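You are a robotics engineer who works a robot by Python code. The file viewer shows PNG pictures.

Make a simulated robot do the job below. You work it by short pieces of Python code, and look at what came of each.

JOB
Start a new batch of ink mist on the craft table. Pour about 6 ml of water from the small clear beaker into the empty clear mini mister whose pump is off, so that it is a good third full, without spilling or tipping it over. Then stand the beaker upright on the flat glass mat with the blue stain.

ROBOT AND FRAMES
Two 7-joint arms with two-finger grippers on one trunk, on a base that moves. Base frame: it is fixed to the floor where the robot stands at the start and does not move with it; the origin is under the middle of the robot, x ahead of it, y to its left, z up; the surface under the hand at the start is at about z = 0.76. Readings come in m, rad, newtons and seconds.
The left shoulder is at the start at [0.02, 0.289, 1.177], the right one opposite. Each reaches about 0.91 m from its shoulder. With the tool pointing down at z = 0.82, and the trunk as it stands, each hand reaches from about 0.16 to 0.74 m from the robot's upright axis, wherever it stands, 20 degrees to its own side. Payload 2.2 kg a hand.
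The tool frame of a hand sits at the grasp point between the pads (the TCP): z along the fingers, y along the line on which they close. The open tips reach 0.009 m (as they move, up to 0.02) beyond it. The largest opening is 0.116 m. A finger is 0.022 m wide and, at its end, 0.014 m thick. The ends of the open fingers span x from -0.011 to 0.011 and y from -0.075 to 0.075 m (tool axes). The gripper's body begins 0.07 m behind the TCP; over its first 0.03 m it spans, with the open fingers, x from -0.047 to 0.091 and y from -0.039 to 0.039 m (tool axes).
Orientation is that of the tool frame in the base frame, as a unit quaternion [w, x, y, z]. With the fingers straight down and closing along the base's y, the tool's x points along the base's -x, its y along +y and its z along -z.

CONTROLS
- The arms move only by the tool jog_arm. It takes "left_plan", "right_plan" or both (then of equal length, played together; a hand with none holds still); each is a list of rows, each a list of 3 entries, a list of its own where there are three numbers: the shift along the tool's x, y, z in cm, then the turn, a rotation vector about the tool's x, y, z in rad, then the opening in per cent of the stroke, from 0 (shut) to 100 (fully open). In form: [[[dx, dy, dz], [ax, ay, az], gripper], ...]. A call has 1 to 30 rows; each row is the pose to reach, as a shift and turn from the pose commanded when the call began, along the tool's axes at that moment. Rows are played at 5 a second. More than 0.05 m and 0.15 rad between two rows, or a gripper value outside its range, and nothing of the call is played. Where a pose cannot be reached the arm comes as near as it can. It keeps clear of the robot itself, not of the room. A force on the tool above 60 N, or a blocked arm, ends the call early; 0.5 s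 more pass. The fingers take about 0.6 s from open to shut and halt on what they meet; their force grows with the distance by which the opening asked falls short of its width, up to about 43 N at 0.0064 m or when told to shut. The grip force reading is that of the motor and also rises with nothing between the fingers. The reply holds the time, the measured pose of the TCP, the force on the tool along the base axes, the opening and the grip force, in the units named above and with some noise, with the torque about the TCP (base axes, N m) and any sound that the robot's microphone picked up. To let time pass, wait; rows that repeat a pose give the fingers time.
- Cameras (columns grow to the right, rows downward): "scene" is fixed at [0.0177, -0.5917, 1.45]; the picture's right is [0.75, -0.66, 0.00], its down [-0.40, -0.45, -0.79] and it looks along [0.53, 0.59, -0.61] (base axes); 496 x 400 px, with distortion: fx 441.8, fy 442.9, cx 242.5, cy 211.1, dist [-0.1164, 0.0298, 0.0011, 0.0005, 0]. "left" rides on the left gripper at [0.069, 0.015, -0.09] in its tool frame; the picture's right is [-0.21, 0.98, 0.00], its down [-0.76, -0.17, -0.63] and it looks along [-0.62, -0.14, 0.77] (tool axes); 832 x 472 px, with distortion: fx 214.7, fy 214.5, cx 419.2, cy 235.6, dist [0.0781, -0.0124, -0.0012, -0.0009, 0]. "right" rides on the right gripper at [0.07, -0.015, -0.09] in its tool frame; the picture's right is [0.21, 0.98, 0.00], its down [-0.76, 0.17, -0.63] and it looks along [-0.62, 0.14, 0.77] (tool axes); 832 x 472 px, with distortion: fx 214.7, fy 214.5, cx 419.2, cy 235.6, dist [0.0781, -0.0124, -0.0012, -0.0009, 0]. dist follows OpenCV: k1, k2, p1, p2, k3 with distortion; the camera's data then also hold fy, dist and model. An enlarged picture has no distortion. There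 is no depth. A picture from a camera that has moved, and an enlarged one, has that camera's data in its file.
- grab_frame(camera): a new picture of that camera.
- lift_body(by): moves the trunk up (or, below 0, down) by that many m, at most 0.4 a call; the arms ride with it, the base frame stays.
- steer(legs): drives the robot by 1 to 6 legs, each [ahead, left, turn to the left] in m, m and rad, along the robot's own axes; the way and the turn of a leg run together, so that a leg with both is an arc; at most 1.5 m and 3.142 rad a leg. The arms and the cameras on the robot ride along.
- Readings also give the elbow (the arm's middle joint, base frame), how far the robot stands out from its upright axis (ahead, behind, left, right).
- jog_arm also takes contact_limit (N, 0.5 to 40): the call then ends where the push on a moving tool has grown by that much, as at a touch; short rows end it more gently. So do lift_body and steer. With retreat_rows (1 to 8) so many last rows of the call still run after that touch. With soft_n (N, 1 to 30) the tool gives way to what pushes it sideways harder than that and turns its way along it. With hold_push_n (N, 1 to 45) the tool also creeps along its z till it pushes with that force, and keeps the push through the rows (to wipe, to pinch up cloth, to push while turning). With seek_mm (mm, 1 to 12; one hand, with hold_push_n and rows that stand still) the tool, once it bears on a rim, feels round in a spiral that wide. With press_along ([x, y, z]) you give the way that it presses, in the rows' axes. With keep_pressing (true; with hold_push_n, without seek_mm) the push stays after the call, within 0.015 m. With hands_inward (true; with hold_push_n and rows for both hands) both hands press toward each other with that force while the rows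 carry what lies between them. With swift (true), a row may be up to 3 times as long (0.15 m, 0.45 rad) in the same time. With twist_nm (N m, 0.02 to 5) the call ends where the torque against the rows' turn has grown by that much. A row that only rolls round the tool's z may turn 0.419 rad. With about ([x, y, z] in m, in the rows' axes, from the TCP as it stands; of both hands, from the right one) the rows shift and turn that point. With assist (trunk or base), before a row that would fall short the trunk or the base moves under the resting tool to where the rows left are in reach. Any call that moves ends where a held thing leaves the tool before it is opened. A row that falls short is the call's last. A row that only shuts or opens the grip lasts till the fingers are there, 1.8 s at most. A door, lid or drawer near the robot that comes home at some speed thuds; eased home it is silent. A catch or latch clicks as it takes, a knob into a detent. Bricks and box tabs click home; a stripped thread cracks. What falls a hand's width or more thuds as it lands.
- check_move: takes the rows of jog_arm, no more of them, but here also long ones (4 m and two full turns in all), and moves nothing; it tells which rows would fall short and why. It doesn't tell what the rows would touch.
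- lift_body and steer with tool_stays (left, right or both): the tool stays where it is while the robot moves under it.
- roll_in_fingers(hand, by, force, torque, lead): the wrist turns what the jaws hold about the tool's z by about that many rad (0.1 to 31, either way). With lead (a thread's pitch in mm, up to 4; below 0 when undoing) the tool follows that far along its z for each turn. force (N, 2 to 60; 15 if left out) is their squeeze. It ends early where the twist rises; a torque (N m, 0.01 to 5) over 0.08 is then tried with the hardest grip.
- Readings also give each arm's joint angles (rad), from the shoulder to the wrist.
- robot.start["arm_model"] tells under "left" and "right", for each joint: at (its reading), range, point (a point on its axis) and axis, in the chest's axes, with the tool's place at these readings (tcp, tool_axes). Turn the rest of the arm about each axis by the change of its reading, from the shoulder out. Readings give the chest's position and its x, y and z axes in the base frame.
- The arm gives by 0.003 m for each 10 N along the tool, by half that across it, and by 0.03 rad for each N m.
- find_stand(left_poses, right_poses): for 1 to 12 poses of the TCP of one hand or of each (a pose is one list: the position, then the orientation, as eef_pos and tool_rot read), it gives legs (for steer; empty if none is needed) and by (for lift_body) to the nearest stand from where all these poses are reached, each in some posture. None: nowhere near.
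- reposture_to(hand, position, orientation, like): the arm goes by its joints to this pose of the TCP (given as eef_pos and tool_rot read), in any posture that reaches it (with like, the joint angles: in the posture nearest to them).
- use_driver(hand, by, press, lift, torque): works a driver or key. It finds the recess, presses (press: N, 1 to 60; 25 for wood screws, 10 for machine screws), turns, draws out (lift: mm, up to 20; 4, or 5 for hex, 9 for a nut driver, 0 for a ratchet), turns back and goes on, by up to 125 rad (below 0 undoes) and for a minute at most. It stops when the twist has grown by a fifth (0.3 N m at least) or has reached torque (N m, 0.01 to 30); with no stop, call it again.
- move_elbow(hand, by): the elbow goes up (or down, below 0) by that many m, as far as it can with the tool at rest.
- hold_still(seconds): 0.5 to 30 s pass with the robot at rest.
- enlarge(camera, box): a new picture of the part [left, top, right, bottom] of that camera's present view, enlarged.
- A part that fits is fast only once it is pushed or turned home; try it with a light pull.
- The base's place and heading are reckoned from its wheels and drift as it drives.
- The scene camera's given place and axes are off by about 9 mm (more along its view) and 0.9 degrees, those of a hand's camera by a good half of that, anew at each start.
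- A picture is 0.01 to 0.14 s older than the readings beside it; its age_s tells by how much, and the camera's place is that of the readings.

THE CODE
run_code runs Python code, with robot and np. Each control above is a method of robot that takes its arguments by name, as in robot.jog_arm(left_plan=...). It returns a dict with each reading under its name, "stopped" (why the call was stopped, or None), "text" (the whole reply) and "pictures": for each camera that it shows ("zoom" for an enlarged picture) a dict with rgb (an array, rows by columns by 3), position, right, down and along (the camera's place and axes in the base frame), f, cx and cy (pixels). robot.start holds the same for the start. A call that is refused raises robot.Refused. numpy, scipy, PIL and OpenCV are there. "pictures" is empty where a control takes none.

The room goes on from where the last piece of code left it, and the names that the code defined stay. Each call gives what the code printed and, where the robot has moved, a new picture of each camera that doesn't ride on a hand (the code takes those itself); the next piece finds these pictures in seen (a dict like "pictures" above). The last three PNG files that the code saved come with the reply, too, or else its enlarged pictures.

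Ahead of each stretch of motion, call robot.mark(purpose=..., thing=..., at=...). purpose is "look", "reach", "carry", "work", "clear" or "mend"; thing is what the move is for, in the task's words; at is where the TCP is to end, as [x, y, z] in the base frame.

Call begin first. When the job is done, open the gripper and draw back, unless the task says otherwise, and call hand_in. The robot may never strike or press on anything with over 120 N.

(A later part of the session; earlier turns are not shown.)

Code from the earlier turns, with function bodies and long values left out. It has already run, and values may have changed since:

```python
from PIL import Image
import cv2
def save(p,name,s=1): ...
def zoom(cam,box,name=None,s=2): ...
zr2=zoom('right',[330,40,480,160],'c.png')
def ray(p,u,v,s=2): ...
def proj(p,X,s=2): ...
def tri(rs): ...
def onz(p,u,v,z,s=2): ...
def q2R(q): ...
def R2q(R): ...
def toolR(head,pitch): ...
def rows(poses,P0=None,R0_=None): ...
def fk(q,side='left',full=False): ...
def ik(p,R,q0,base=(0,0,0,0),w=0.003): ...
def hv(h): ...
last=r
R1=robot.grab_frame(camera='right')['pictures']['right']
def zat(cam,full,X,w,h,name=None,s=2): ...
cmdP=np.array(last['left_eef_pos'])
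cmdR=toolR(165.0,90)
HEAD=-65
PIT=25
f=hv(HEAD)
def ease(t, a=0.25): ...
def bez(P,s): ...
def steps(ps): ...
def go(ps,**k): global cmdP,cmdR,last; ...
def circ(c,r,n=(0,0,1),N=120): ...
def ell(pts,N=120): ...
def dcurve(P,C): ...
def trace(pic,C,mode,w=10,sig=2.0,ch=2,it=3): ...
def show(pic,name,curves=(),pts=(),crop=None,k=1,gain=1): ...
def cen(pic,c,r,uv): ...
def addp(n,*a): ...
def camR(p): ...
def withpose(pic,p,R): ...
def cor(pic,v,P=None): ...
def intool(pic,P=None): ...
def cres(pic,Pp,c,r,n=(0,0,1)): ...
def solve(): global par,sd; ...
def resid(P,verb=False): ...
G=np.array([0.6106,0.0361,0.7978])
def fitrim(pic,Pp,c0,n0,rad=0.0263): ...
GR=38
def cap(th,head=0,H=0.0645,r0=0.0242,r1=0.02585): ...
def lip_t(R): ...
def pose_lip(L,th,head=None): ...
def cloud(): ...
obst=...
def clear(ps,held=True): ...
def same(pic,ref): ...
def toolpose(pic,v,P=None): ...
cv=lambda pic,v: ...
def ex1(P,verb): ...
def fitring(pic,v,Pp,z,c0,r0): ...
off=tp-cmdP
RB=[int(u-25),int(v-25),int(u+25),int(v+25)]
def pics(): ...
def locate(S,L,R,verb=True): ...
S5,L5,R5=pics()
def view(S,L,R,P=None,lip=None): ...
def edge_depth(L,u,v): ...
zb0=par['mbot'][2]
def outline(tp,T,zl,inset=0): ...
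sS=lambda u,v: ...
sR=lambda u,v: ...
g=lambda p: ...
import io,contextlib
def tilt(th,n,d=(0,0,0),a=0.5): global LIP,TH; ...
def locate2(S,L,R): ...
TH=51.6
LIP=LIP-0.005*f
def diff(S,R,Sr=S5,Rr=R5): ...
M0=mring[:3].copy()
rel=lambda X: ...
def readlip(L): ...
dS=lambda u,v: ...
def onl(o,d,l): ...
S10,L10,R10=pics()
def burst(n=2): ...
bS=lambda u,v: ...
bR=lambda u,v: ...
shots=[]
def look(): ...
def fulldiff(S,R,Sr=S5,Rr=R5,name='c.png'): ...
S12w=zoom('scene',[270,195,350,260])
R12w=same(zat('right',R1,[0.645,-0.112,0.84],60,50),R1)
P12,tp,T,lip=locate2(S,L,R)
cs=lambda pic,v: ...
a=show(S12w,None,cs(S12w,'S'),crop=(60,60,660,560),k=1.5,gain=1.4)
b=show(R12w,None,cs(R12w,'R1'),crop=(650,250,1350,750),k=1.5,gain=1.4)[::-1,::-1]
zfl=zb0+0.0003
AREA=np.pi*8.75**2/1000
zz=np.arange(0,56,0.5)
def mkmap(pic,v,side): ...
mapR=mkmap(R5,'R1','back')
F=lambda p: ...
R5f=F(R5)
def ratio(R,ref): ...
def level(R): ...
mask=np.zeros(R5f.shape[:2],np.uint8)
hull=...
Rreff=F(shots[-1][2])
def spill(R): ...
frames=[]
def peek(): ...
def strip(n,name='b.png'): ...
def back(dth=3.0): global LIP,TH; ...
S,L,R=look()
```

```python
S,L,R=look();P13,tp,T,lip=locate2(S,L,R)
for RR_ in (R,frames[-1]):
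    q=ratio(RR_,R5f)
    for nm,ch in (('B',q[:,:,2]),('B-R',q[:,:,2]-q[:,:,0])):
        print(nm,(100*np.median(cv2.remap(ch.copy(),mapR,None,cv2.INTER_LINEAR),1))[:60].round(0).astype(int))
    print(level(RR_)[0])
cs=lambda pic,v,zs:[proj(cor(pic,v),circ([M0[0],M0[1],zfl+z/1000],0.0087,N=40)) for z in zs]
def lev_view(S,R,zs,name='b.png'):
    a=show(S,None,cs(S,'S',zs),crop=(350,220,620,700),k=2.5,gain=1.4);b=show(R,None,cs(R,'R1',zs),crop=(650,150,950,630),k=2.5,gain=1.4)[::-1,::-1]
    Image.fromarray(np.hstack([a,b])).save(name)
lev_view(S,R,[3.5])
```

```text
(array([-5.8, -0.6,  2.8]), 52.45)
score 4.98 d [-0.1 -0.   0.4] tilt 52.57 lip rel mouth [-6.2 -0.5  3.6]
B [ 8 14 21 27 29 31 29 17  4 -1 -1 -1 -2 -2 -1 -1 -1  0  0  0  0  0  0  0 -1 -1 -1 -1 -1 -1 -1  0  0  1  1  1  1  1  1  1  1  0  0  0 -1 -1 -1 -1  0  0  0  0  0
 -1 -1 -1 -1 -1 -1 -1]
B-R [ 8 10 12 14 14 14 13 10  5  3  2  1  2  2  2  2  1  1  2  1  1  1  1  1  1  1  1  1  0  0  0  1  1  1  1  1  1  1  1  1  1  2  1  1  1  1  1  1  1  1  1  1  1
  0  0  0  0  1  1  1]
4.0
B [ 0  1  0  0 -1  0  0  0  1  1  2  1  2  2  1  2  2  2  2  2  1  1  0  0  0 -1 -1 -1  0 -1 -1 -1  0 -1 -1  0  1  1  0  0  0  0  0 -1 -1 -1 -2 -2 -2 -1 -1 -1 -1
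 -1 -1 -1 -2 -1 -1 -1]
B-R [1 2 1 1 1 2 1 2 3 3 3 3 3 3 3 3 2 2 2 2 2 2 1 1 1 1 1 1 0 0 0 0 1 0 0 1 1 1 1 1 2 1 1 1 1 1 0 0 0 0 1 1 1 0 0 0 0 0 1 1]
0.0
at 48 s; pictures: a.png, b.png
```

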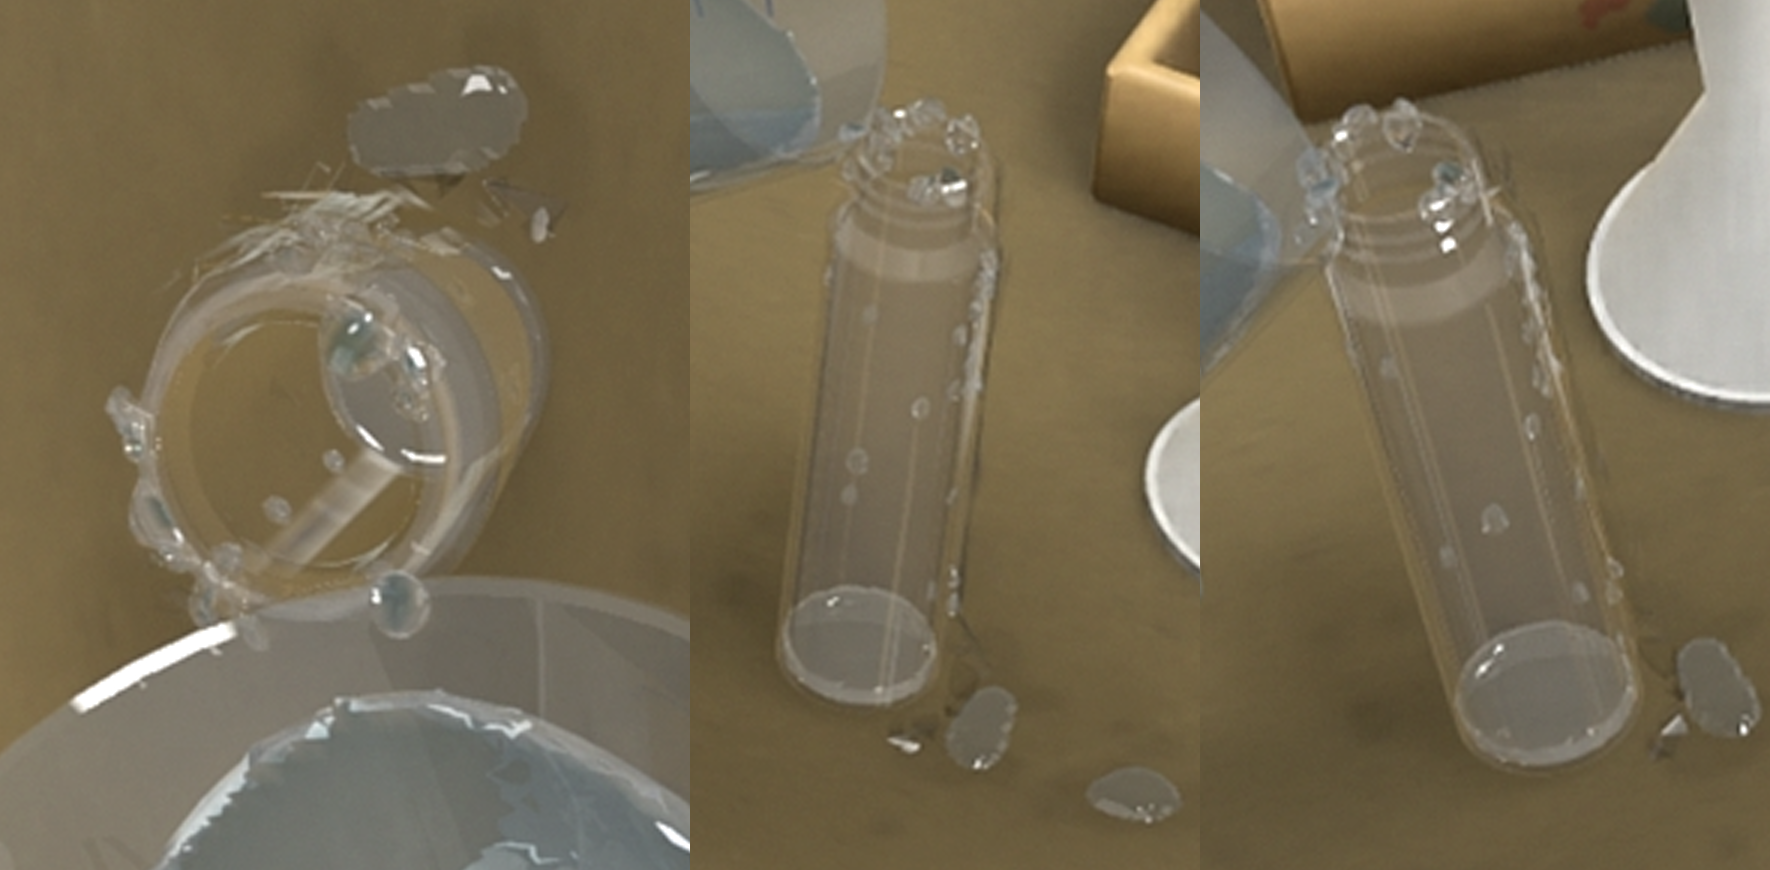

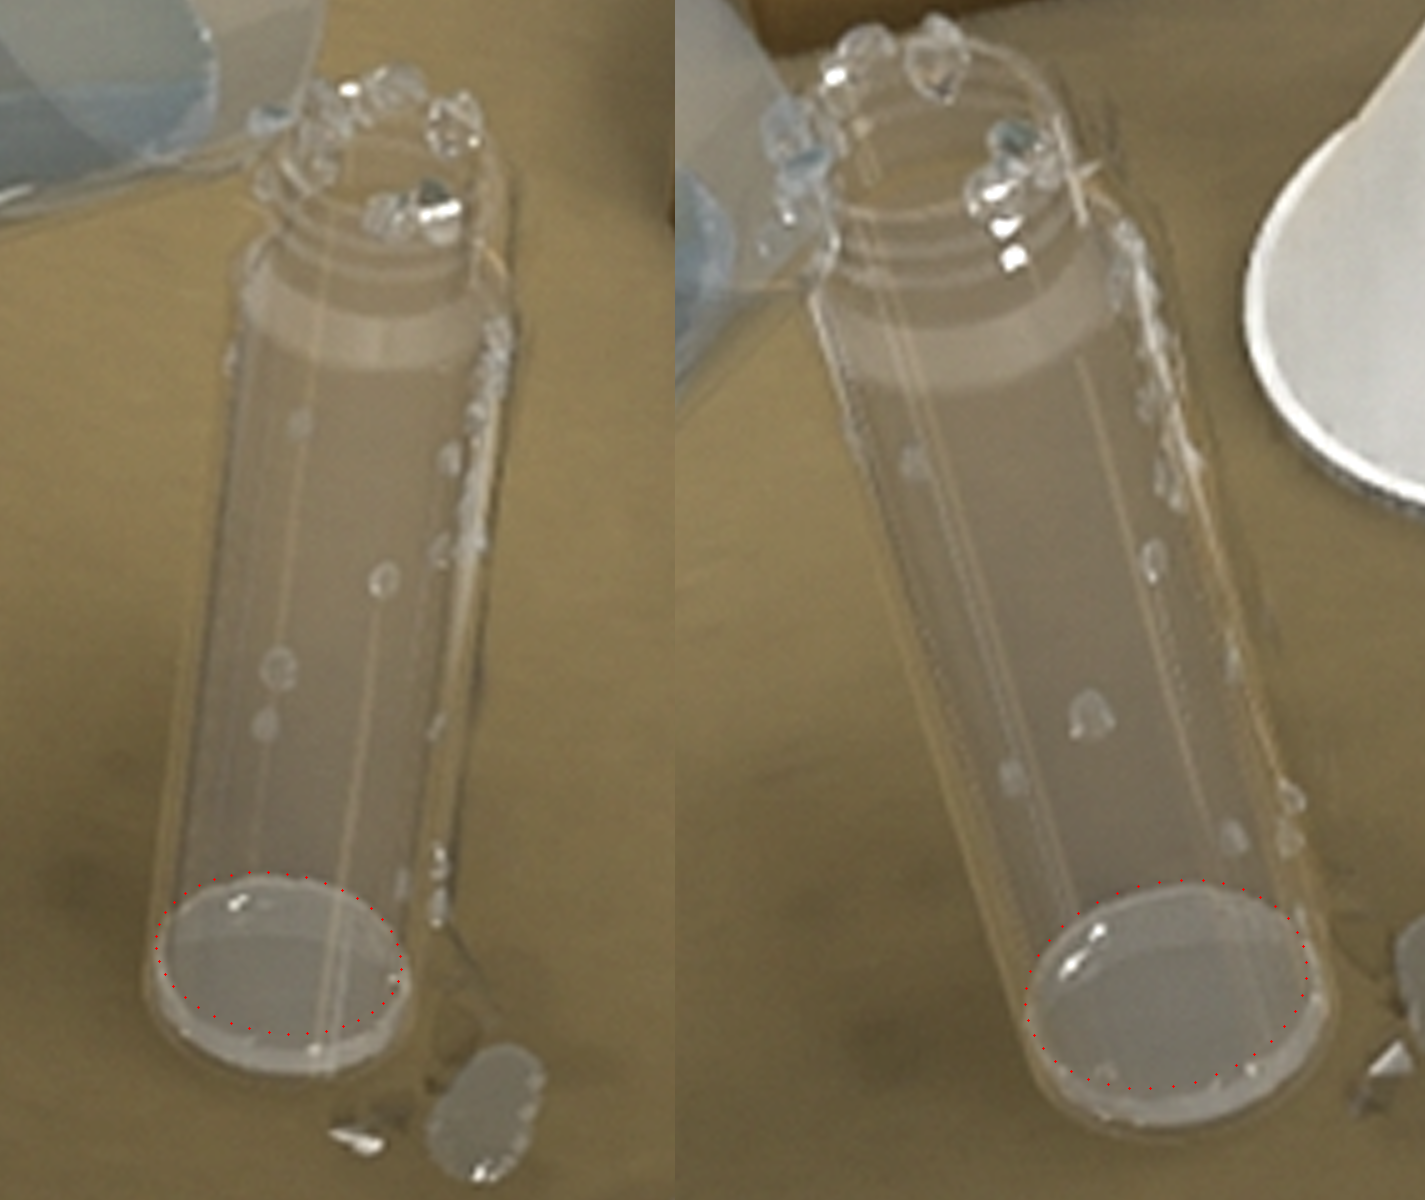

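```python
def level(R):
    q=cv2.remap(ratio(R,R5f)[:,:,2].copy(),mapR,None,cv2.INTER_LINEAR);pr=np.percentile(abs(q),25,axis=1)
    cs_=np.cumsum(np.clip(pr,0,0.08)-0.04);i=int(np.argmax(cs_));z1_=zz[i] if cs_[i]>0 else 0.0
    on=np.convolve(pr>0.06,np.ones(8),'valid')>=8;z2_=zz[np.nonzero(on)[0].max()+7] if on.any() else 0.0
    return max(0.0,float(max(z1_,z2_))-0.8),pr
Rreff=F(shots[-1][2]);print(level(shots[-1][2])[0])
robot.mark(purpose='work',thing='pour water from the small clear beaker into the empty mini mister',at=pose_lip(LIP,59)[0].tolist())
n0=len(frames)
r=tilt(55.8,6,(-0.4,0.5,-0.5));V,sp=peek();hist=[(r['clock'],V)]
for k in range(14):
    dV=hist[-1][1]-hist[-2][1] if len(hist)>1 else 0
    if sp>450 or V+0.7*max(dV,0)>=5.7 or TH>60.5: break
    step=0.4 if (dV<0.9 and V<4.3) else (0.22 if dV<1.2 else 0.08)
    r=tilt(TH+step,3 if step>0.3 else 2,a=0);V,sp=peek();hist.append((r['clock'],V))
back()
S,L,R=look();fulldiff(S,R)
Image.fromarray(np.hstack([show(R_,None,crop=(660,110,970,690),k=0.75,gain=1.3)[::-1,::-1] for R_ in frames[n0:][-8:]])).save('b.png')
print(level(R)[0],level(R)[0]*AREA,spill(R))
```

```text
2.7
t 49.9 cmd 55.8 read tilt 55.41 lip [-7.2 -0.5  2.4] [-0.3, 0.0, -0.9] None [1.473, 0.216, 1.367, 1.089, 1.59, 1.169, 0.005]
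   level mm 3.7 ml 0.89 spill px 14
t 50.9 cmd 56.2 read tilt 55.40 lip [-6.8 -0.5  2.4] [-0.2, 0.4, -1.3] None [1.473, 0.215, 1.367, 1.087, 1.59, 1.169, 0.005]
   level mm 4.2 ml 1.01 spill px 10
t 52.0 cmd 56.6 read tilt 56.14 lip [-6.8 -0.7  3. ] [0.0, 0.4, -1.2] None [1.477, 0.204, 1.363, 1.075, 1.592, 1.182, 0.002]
   level mm 5.7 ml 1.37 spill px 0
t 53.2 cmd 57.0 read tilt 56.49 lip [-6.5  1.2  3.2] [-0.2, -0.3, 0.4] None [1.477, 0.197, 1.367, 1.058, 1.6, 1.192, -0.009]
   level mm 6.7 ml 1.61 spill px 313
t 54.1 cmd 57.4 read tilt 56.65 lip [-6.6  1.   2.9] [-0.1, 0.9, -1.4] None [1.477, 0.197, 1.367, 1.059, 1.6, 1.192, -0.009]
   level mm 8.2 ml 1.97 spill px 432
t 55.0 cmd 57.8 read tilt 57.38 lip [-6.3  1.4  2.5] [0.5, 0.6, 0.2] None [1.478, 0.187, 1.363, 1.044, 1.602, 1.206, -0.012]
   level mm 8.7 ml 2.09 spill px 435
t 56.0 cmd 58.2 read tilt 57.37 lip [-5.1  0.8  4.2] [-0.3, 0.1, -0.9] None [1.48, 0.19, 1.363, 1.051, 1.602, 1.206, -0.009]
   level mm 12.2 ml 2.93 spill px 662
tilted back to 55.19999999999999 57.0
(array([-6.5,  0. ,  4.6]), 54.95)
14.2 3.415500263074653 556
at 58 s; pictures: scene, a.png, c.png, b.png
```

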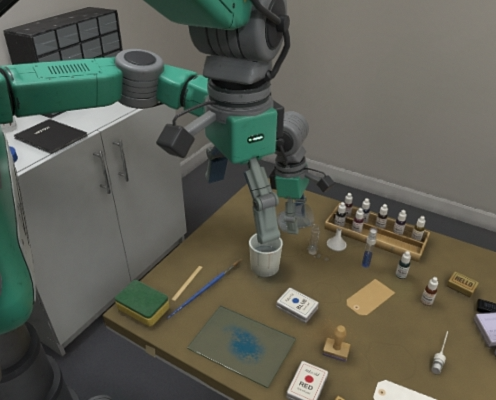

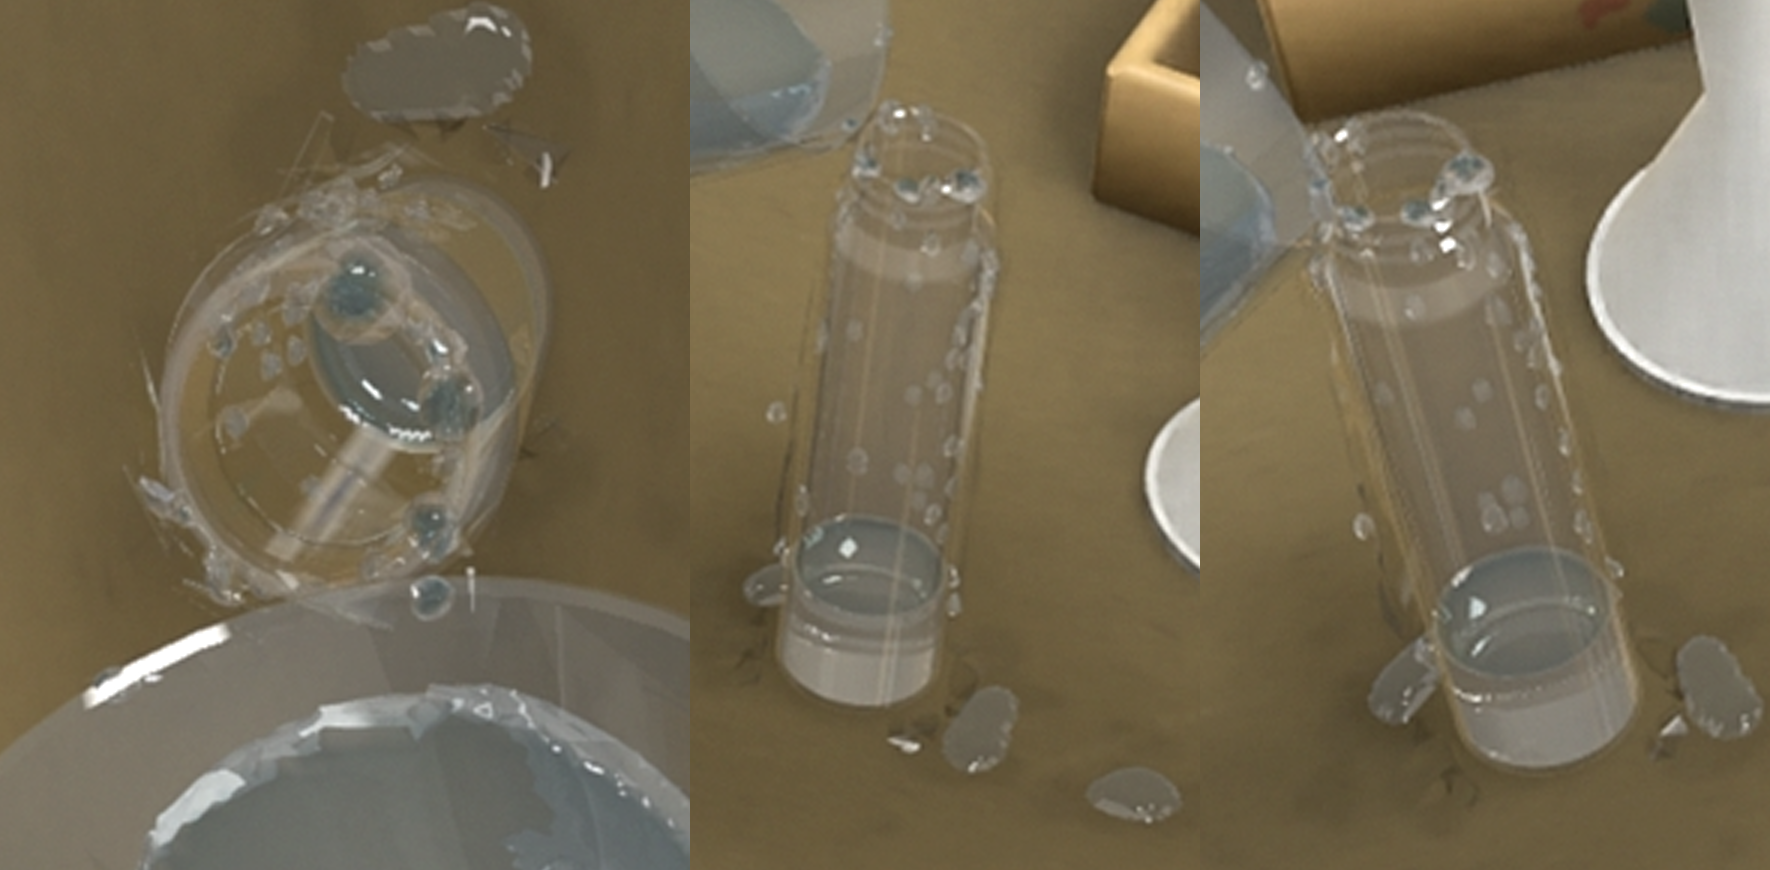

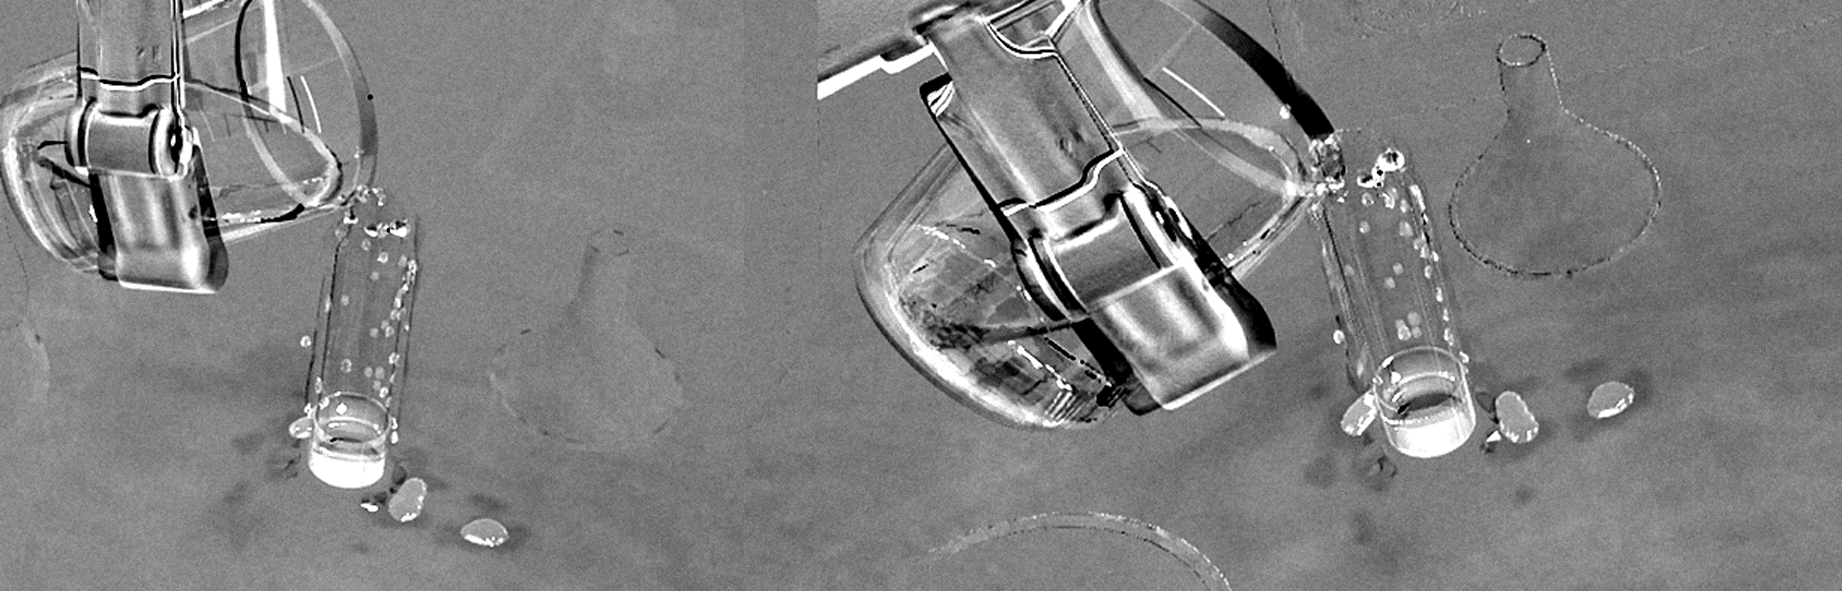

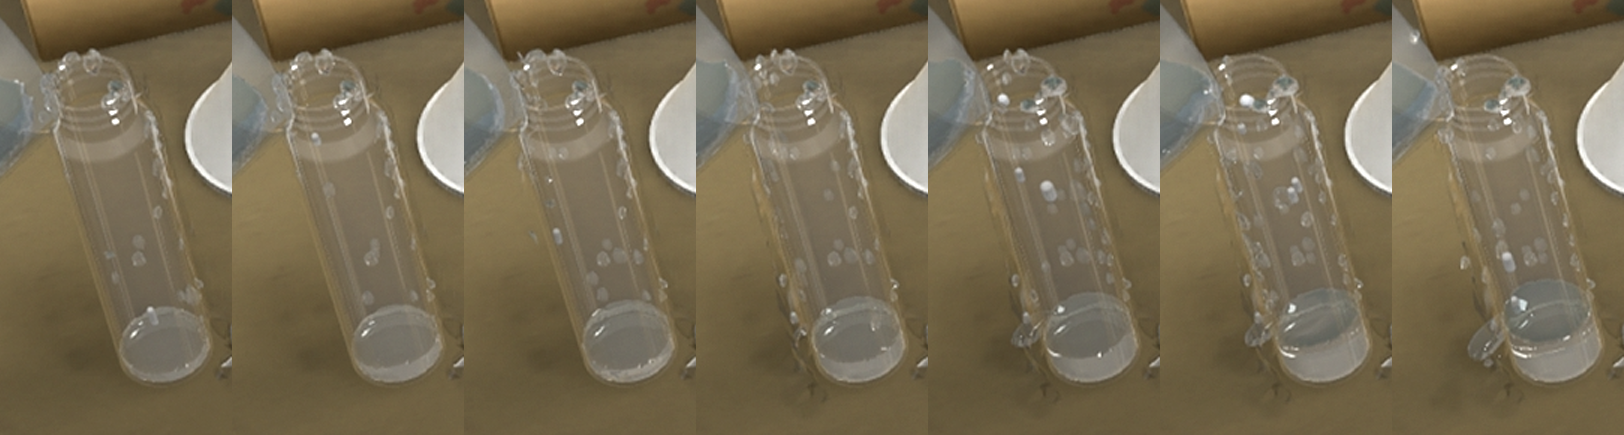

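```python
S,L,R=look();P14,tp,T,lip=locate2(S,L,R);print(level(R)[0],'cmd lip',rel(LIP))
Rreff=F(R);n0=len(frames)
now=(rel(lip)+readlip(L)[0]+[-0.4,0.1,0.3])/2
d=np.clip(np.array([-4.9,0,3.7])-now,[0.8,-0.7,-0.9],[1.6,0.5,0]);print(now,d)
r=tilt(58.1,6,d);V,sp=peek();hist=[(r['clock'],V)]
for k in range(14):
    dV=hist[-1][1]-hist[-2][1] if len(hist)>1 else 0
    if sp>700 or V+0.6*max(dV,0)>=5.85 or TH>61: break
    if dV>0.45 or (V>5 and dV>0.2):
        r=robot.hold_still(seconds=0.5);print('hold',r['clock'])
    else: r=tilt(TH+(0.65 if V<4.6 else 0.5),3,a=0)
    V,sp=peek();hist.append((r['clock'],V))
back()
S,L,R=look();fulldiff(S,R)
Image.fromarray(np.hstack([show(R_,None,crop=(660,110,970,690),k=0.75,gain=1.3)[::-1,::-1] for R_ in frames[n0:][-8:]])).save('b.png')
print(level(R)[0],level(R)[0]*AREA,spill(R))
```

```text
(array([-6.5,  0. ,  4.5]), 54.98)
score 4.62 d [ 1.1 -0.1 -0.9] tilt 55.09 lip rel mouth [-6.3  1.2  4. ]
14.2 cmd lip [-6.1  0.9  3.4]
[-6.6   0.65  4.4 ] [ 1.6  -0.65 -0.7 ]
t 59.1 cmd 58.1 read tilt 57.60 lip [-2.7 -0.2  2.7] [-0.2, 0.7, -1.0] None [1.478, 0.18, 1.363, 1.035, 1.609, 1.211, -0.016]
   level mm 14.7 ml 3.54 spill px 398
t 60.1 cmd 58.75 read tilt 58.20 lip [-3.3 -0.6  2.4] [0.1, 0.2, -1.2] None [1.48, 0.173, 1.36, 1.028, 1.609, 1.222, -0.016]
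   level mm 15.2 ml 3.66 spill px 335
t 61.1 cmd 59.4 read tilt 58.84 lip [-5.6  0.6  2.2] [0.3, -0.3, -0.2] None [1.48, 0.166, 1.361, 1.014, 1.618, 1.234, -0.024]
   level mm 19.7 ml 4.74 spill px 213
hold 61.9
   level mm 23.2 ml 5.58 spill px 271
tilted back to 56.4 63.1
(array([-3.5, -0.2,  2.9]), 56.09)
25.7 6.181574419790041 406
at 64 s; pictures: scene, a.png, c.png, b.png
```

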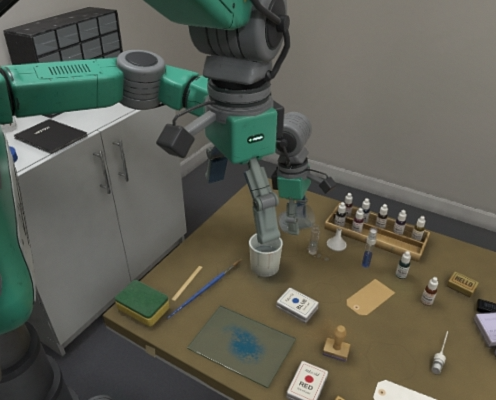

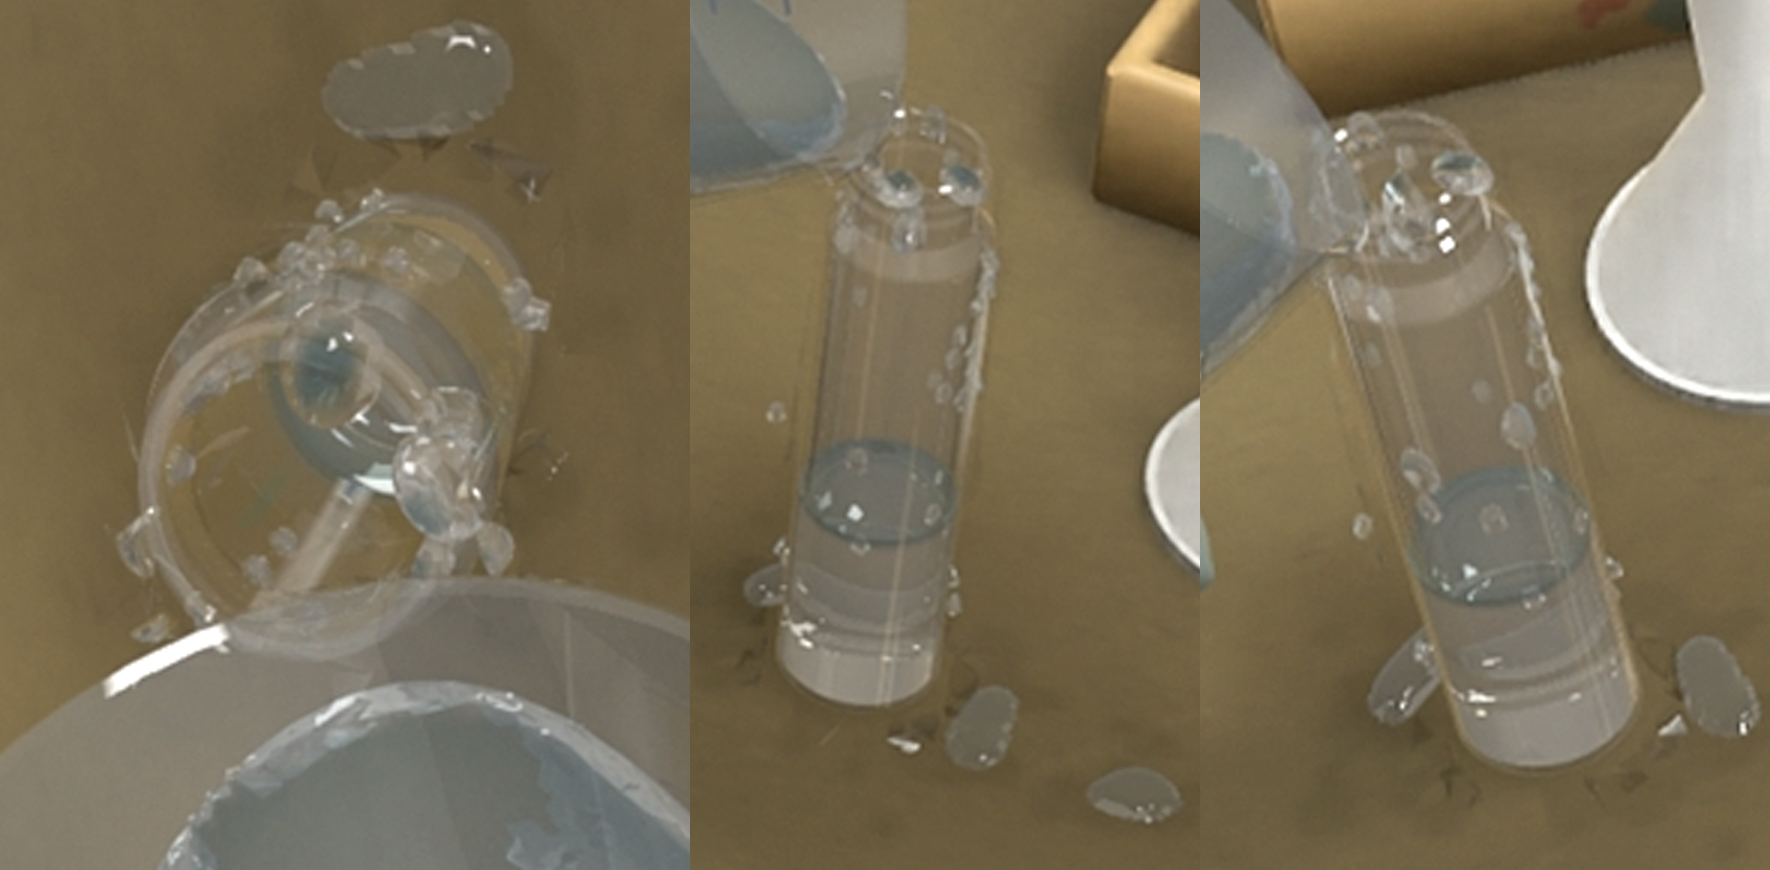

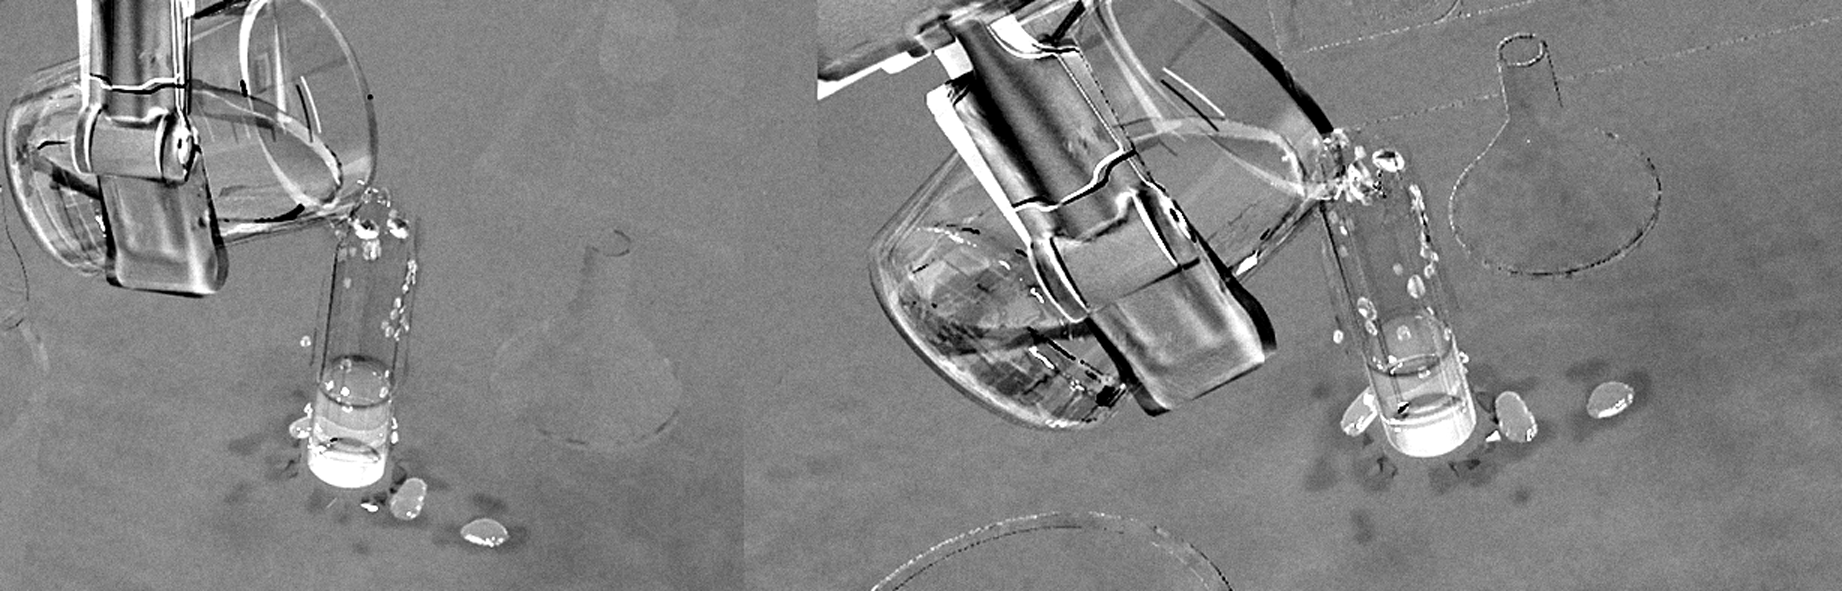

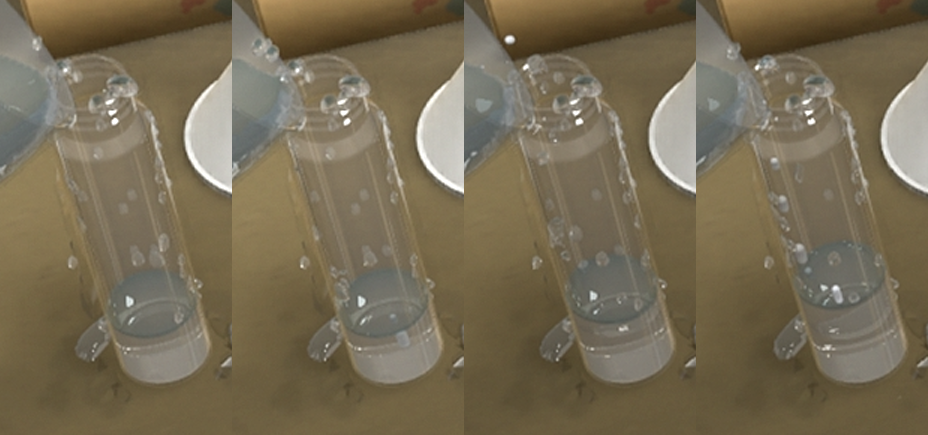

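```python
S,L,R=look();print(level(R)[0]);lev_view(S,R,[0,25.5,63.7])
matc=np.array([onz(cor(zr2,'R0'),*uv,0.7645) for uv in [(413,218),(1212,114),(1219,728),(547,803)]]);print(matc,matc.mean(0))
obst['mister']=(M0[0],M0[1],0.0079,M0[2])
HM=-68;Rp=toolR(HM,PIT)
PL=np.array([*matc.mean(0)[:2],G[2]+0.003])-[off[0],off[1],0]+[0,0.005,0]
# leg 1: lift off the mouth and right the beaker, then flow on over the cup toward the mat
p0=cmdP.copy();N=30;path=[];hov=PL+[0,0,0.012]
Ls=p0+off+cmdR@lip_t(cmdR);lt=lip_t(cmdR);Le=hov+off+Rp@lt
for i in range(1,N+1):
    t=i/N;s=ease(t,0.38);k=ease(np.clip((t-0.07)/0.48,0,1),0.45)
    Lp=bez([Ls,Ls+[0,0,0.07]-0.015*f,Ls+[-0.02,0.0,0.11],Le+[0.08,0.05,0.14],Le+[0,0,0.09],Le],s)
    Rr=toolR(HEAD+(HM-HEAD)*s,PIT+TH*(1-k));path.append((Lp-off-Rr@lt,Rr,GR))
print(steps(path),robot.check_move(left_plan=rows(path))['text'])
for i in list(range(0,10))+list(range(10,30,2))+[29]:print(i,path[i][0].round(3),clear(path[i:i+1]))
```

```text
(array([-3.5, -0.2,  2.8]), 56.1)
25.7
[[ 0.3271 -0.3061  0.7645]
 [ 0.2747 -0.1467  0.7645]
 [ 0.3871 -0.1093  0.7645]
 [ 0.44   -0.2693  0.7645]] [ 0.3572 -0.2078  0.7645]
[0.0273 0.1243] every row is in reach
0 [ 0.637 -0.092  0.848] {'bk-table': 44.4, 'bk-cup': 29.5, 'bk-mister': 0.7, 'bk-funnel': 55.5, 'hd-cup': 24.2, 'hd-mister': 28.4, 'hd-funnel': 56.6}
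1 [ 0.637 -0.091  0.849] {'bk-table': 45.2, 'bk-cup': 29.5, 'bk-mister': 1.5, 'bk-funnel': 56.2, 'hd-cup': 24.1, 'hd-mister': 28.6, 'hd-funnel': 57.0}
2 [ 0.637 -0.091  0.851] {'bk-table': 47.3, 'bk-cup': 29.4, 'bk-mister': 3.3, 'bk-funnel': 57.9, 'hd-cup': 23.9, 'hd-mister': 28.9, 'hd-funnel': 58.3}
3 [ 0.637 -0.09   0.855] {'bk-table': 50.5, 'bk-cup': 29.3, 'bk-mister': 7.0, 'hd-cup': 23.8, 'hd-mister': 29.5}
4 [ 0.636 -0.089  0.859] {'bk-table': 54.5, 'bk-cup': 29.1, 'bk-mister': 12.3, 'hd-cup': 23.7, 'hd-mister': 30.1}
5 [ 0.634 -0.088  0.865] {'bk-table': 59.2, 'bk-cup': 28.6, 'bk-mister': 18.8, 'hd-cup': 23.7, 'hd-mister': 31.2}
6 [ 0.632 -0.087  0.871] {'bk-cup': 27.8, 'bk-mister': 25.6, 'hd-cup': 24.8, 'hd-mister': 33.3}
7 [ 0.628 -0.088  0.878] {'bk-cup': 26.3, 'bk-mister': 31.4, 'hd-cup': 27.0, 'hd-mister': 36.9}
8 [ 0.622 -0.09   0.885] {'bk-cup': 24.2, 'bk-mister': 35.6, 'hd-cup': 30.5, 'hd-mister': 42.3}
9 [ 0.613 -0.094  0.893] {'bk-cup': 23.3, 'bk-mister': 38.7, 'hd-cup': 35.6, 'hd-mister': 47.7}
10 [ 0.6   -0.1    0.899] {'bk-cup': 25.5, 'bk-mister': 42.9, 'hd-cup': 41.9, 'hd-mister': 51.3}
12 [ 0.564 -0.117  0.91 ] {'bk-cup': 35.8, 'hd-cup': 55.1}
14 [ 0.518 -0.136  0.917] {'bk-cup': 42.2}
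16 [ 0.467 -0.156  0.915] {'bk-cup': 52.6}
18 [ 0.42  -0.175  0.903] {}
20 [ 0.385 -0.191  0.879] {}
22 [ 0.366 -0.201  0.852] {'bk-table': 52.0}
24 [ 0.36  -0.204  0.829] {'bk-table': 29.3, 'hd-table': 48.6, 'hd-pad': 56.2, 'hd-sponge': 39.9}
26 [ 0.359 -0.205  0.817] {'bk-table': 16.5, 'hd-table': 35.8, 'hd-pad': 52.5, 'hd-sponge': 28.4}
28 [ 0.359 -0.205  0.813] {'bk-table': 12.8, 'hd-table': 32.1, 'hd-pad': 51.7, 'hd-sponge': 25.2}
29 [ 0.359 -0.205  0.813] {'bk-table': 12.6, 'hd-table': 31.9, 'hd-pad': 51.7, 'hd-sponge': 25.0}
at 64 s; pictures: scene, a.png, b.png
```

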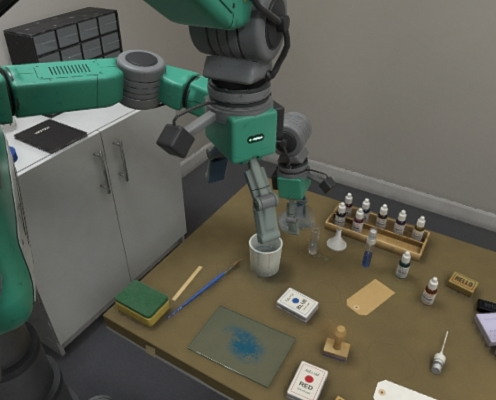

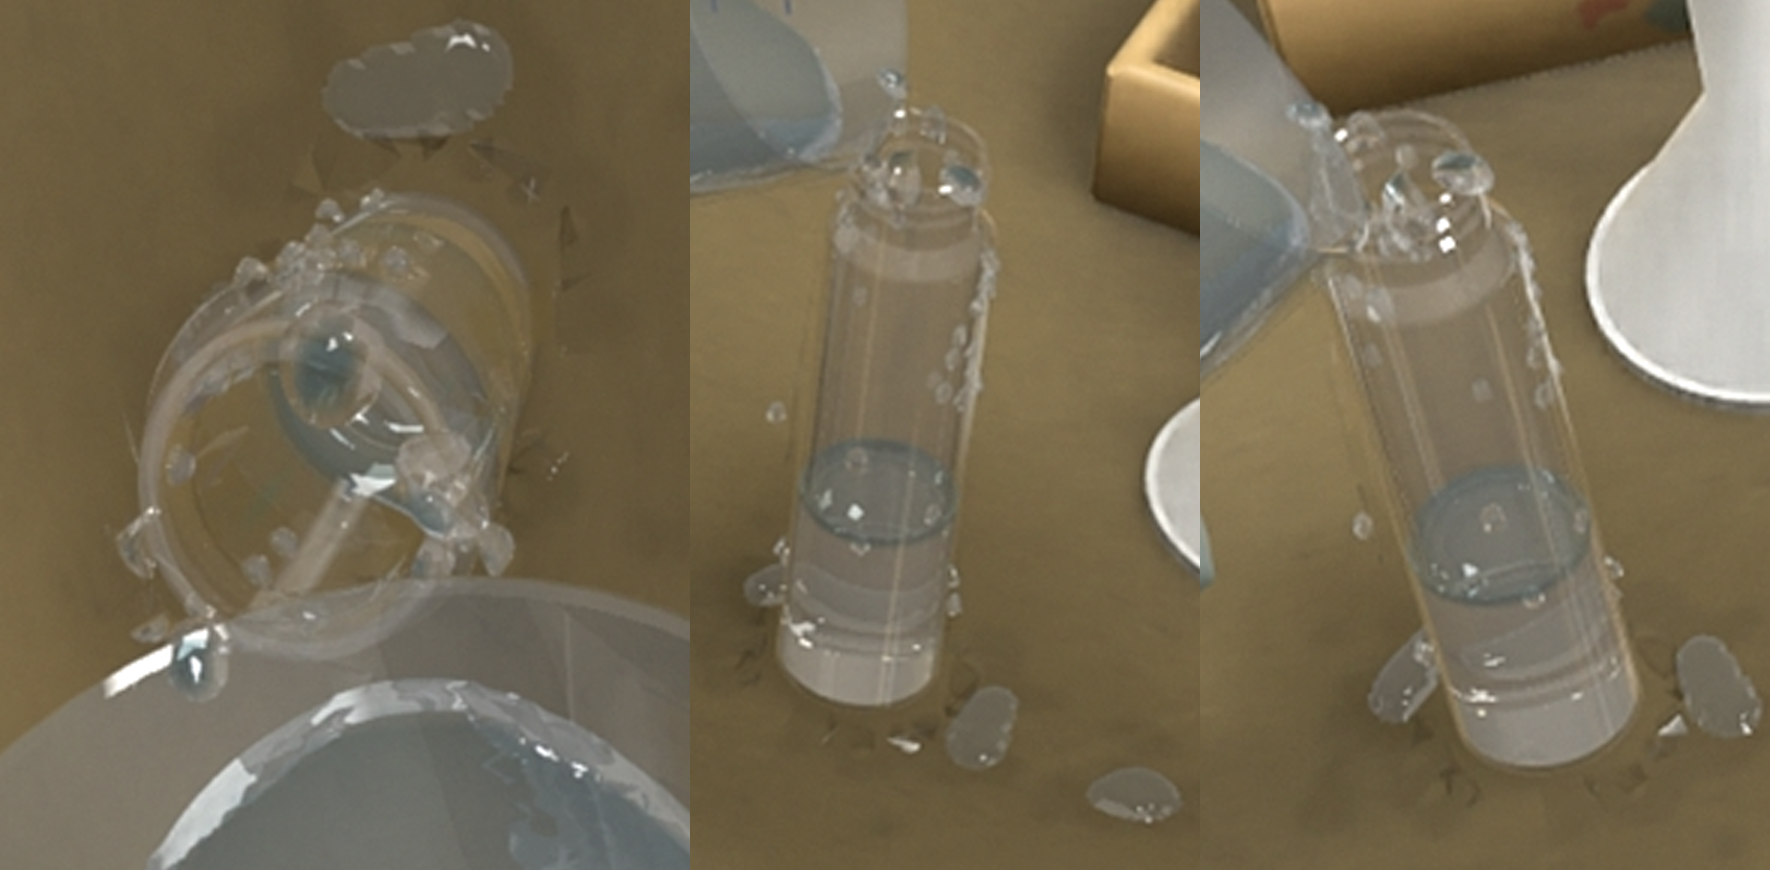

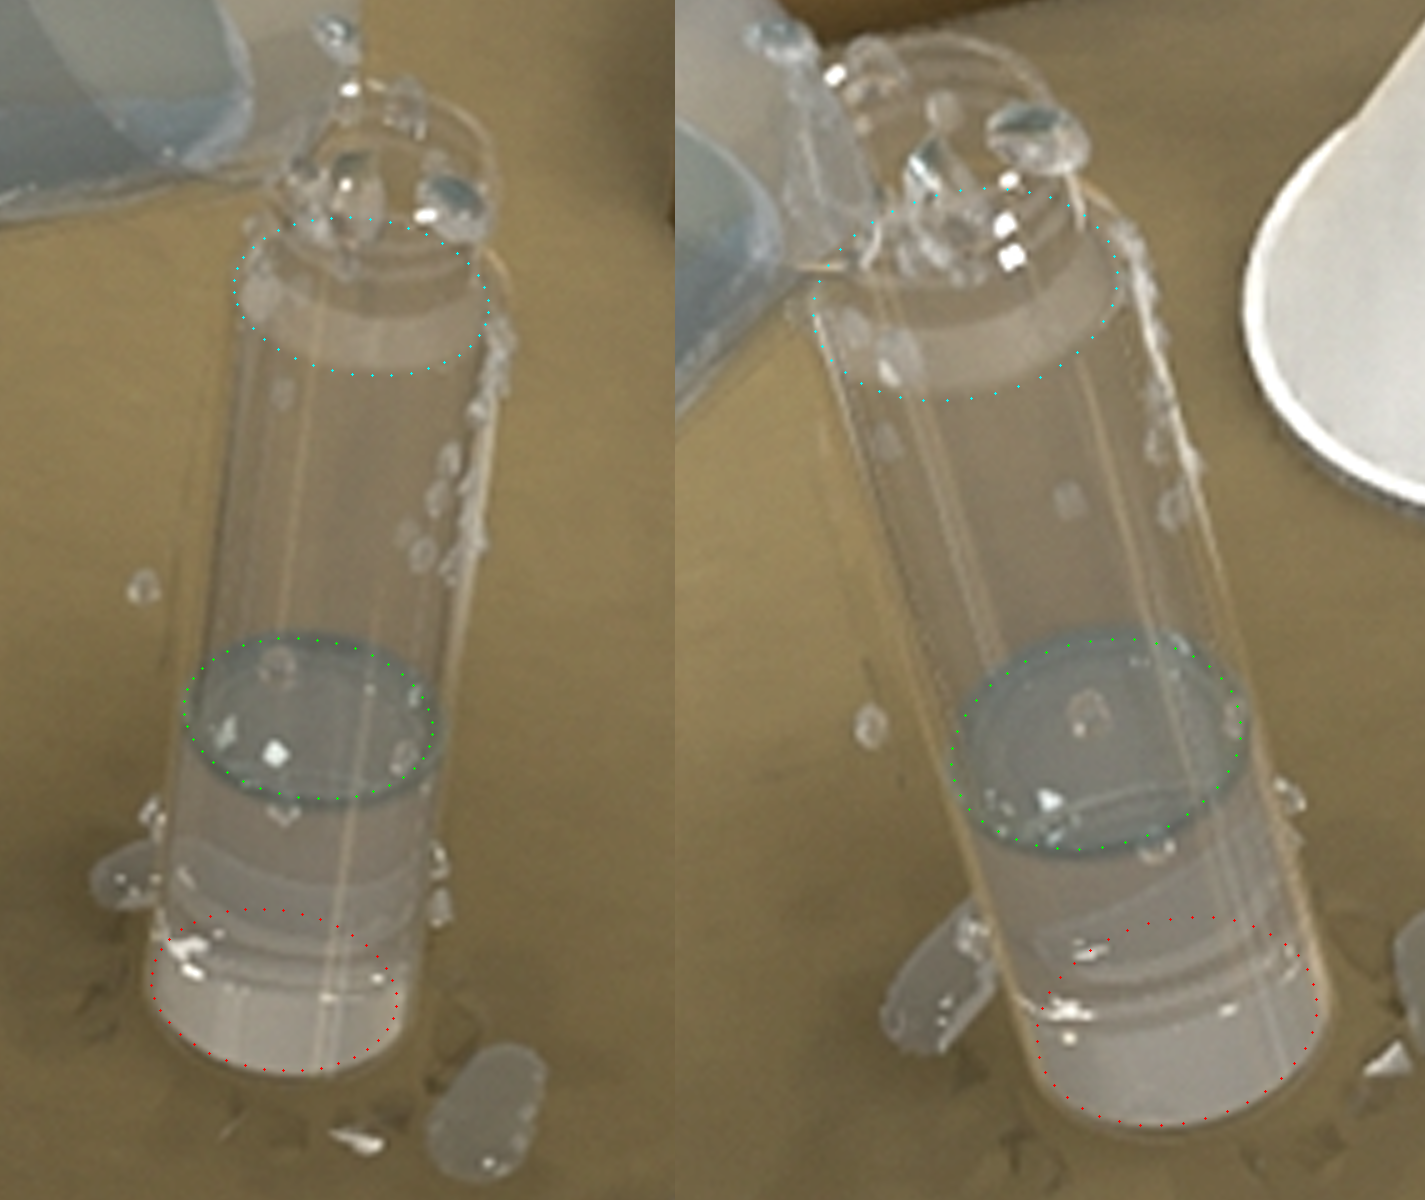

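```python
def ease2(t,a,b):
    ts=np.linspace(0,1,1001);v=np.ones_like(ts)
    v[ts<a]=np.sin(0.5*np.pi*ts[ts<a]/a);v[ts>1-b]=0.5-0.5*np.cos(np.pi*(1-ts[ts>1-b])/b)
    s=np.cumsum(v);s=(s-s[0])/(s[-1]-s[0]);return float(np.interp(t,ts,s))
path=[];hov=PL+[0,0,0.008];Le=hov+off+Rp@lt
for i in range(1,N+1):
    t=i/N;s=ease2(t,0.25,0.35);k=ease2(np.clip((t-0.008)/0.46,0,1),0.3,0.4)
    Lp=bez([Ls,Ls+[0,0,0.07]-0.03*f,Ls+[-0.02,0.0,0.115],Le+[0.08,0.05,0.15],Le+[0,0,0.09],Le],s)
    Rr=toolR(HEAD+(HM-HEAD)*s,PIT+TH*(1-k));path.append((Lp-off-Rr@lt,Rr,GR))
    if i<7:print(rel(Lp),round(TH*(1-k),1),clear(path[-1:]).get('bk-mister'))
ck=robot.check_move(left_plan=rows(path))['text'];cl=clear(path[2:]);print(steps(path),ck,cl)
q=np.array(last['left_joint angles']);els=[]
for p,R_,g_ in path:
    q,e1,e2,el=ik(p,R_,q,(0,0,-0.261,0));els.append(el)
print(q.round(2),els[-1].round(3),np.array(els)[:,2].min())
if 'every row' in ck and steps(path)[1]<0.15 and min(cl.values())>5 and cl['bk-cup']>18 and np.array(els)[:,2].min()>0.86:
    robot.mark(purpose='carry',thing='small clear beaker, to the flat glass mat with the blue stain',at=PL.tolist())
    r=go(path)
    L15=robot.grab_frame(camera='left')['pictures']['left'];save(L15,'a.png',1.5)
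    S15=zoom('scene',[170,270,310,390],'b.png')
```

```text
[-5.2  0.2  4.9] 55.7 2.3
[-7.1  0.1  9.7] 53.0 6.9
[-9.9 -0.2 17.4] 48.6 14.0
[-13.   -1.3  27.2] 43.0 22.0
[-15.9  -3.7  38.4] 37.1 29.6
[-18.4  -8.1  50.3] 31.2 35.5
[0.0231 0.1033] every row is in reach {'bk-table': 8.6, 'bk-cup': 21.9, 'bk-mister': 14.0, 'hd-table': 27.9, 'hd-cup': 22.1, 'hd-mister': 31.3, 'hd-pad': 50.8, 'hd-sponge': 21.8}
[ 0.62  0.33  1.72  1.9  -0.09  0.74  0.85] [0.32  0.306 0.891] 0.8906233854309142
clock: 70.1
left_eef_pos: [0.3563, -0.2035, 0.808]
left_tool_rot: [0.299, 0.702, -0.47, 0.444]
left_contact_force: [-0.6, 0.0, -0.2]
left_ft_torque: [0.04, 0.01, -0.03]
left_finger_gap: 0.0471
left_grasp_force: 24.3
left_joint angles: [0.649, 0.34, 1.682, 1.923, -0.112, 0.757, 0.908]
left_elbow: [0.325, 0.3075, 0.8957]
left joints allow a turn about the tool's z of: [4.014, -3.491]
trunk travel left (down, up): [-0.321, 0.169]
robot x, y, heading: [-0.0007, 0.0027, -0.263]
chest position: [0.0028, -0.0012, 1.1773]
stopped None err mm [-2.3  1.3 -0.8] deg [ 0.22 -0.28 -0.26]
at 70 s; pictures: scene, a.png, b.png
```

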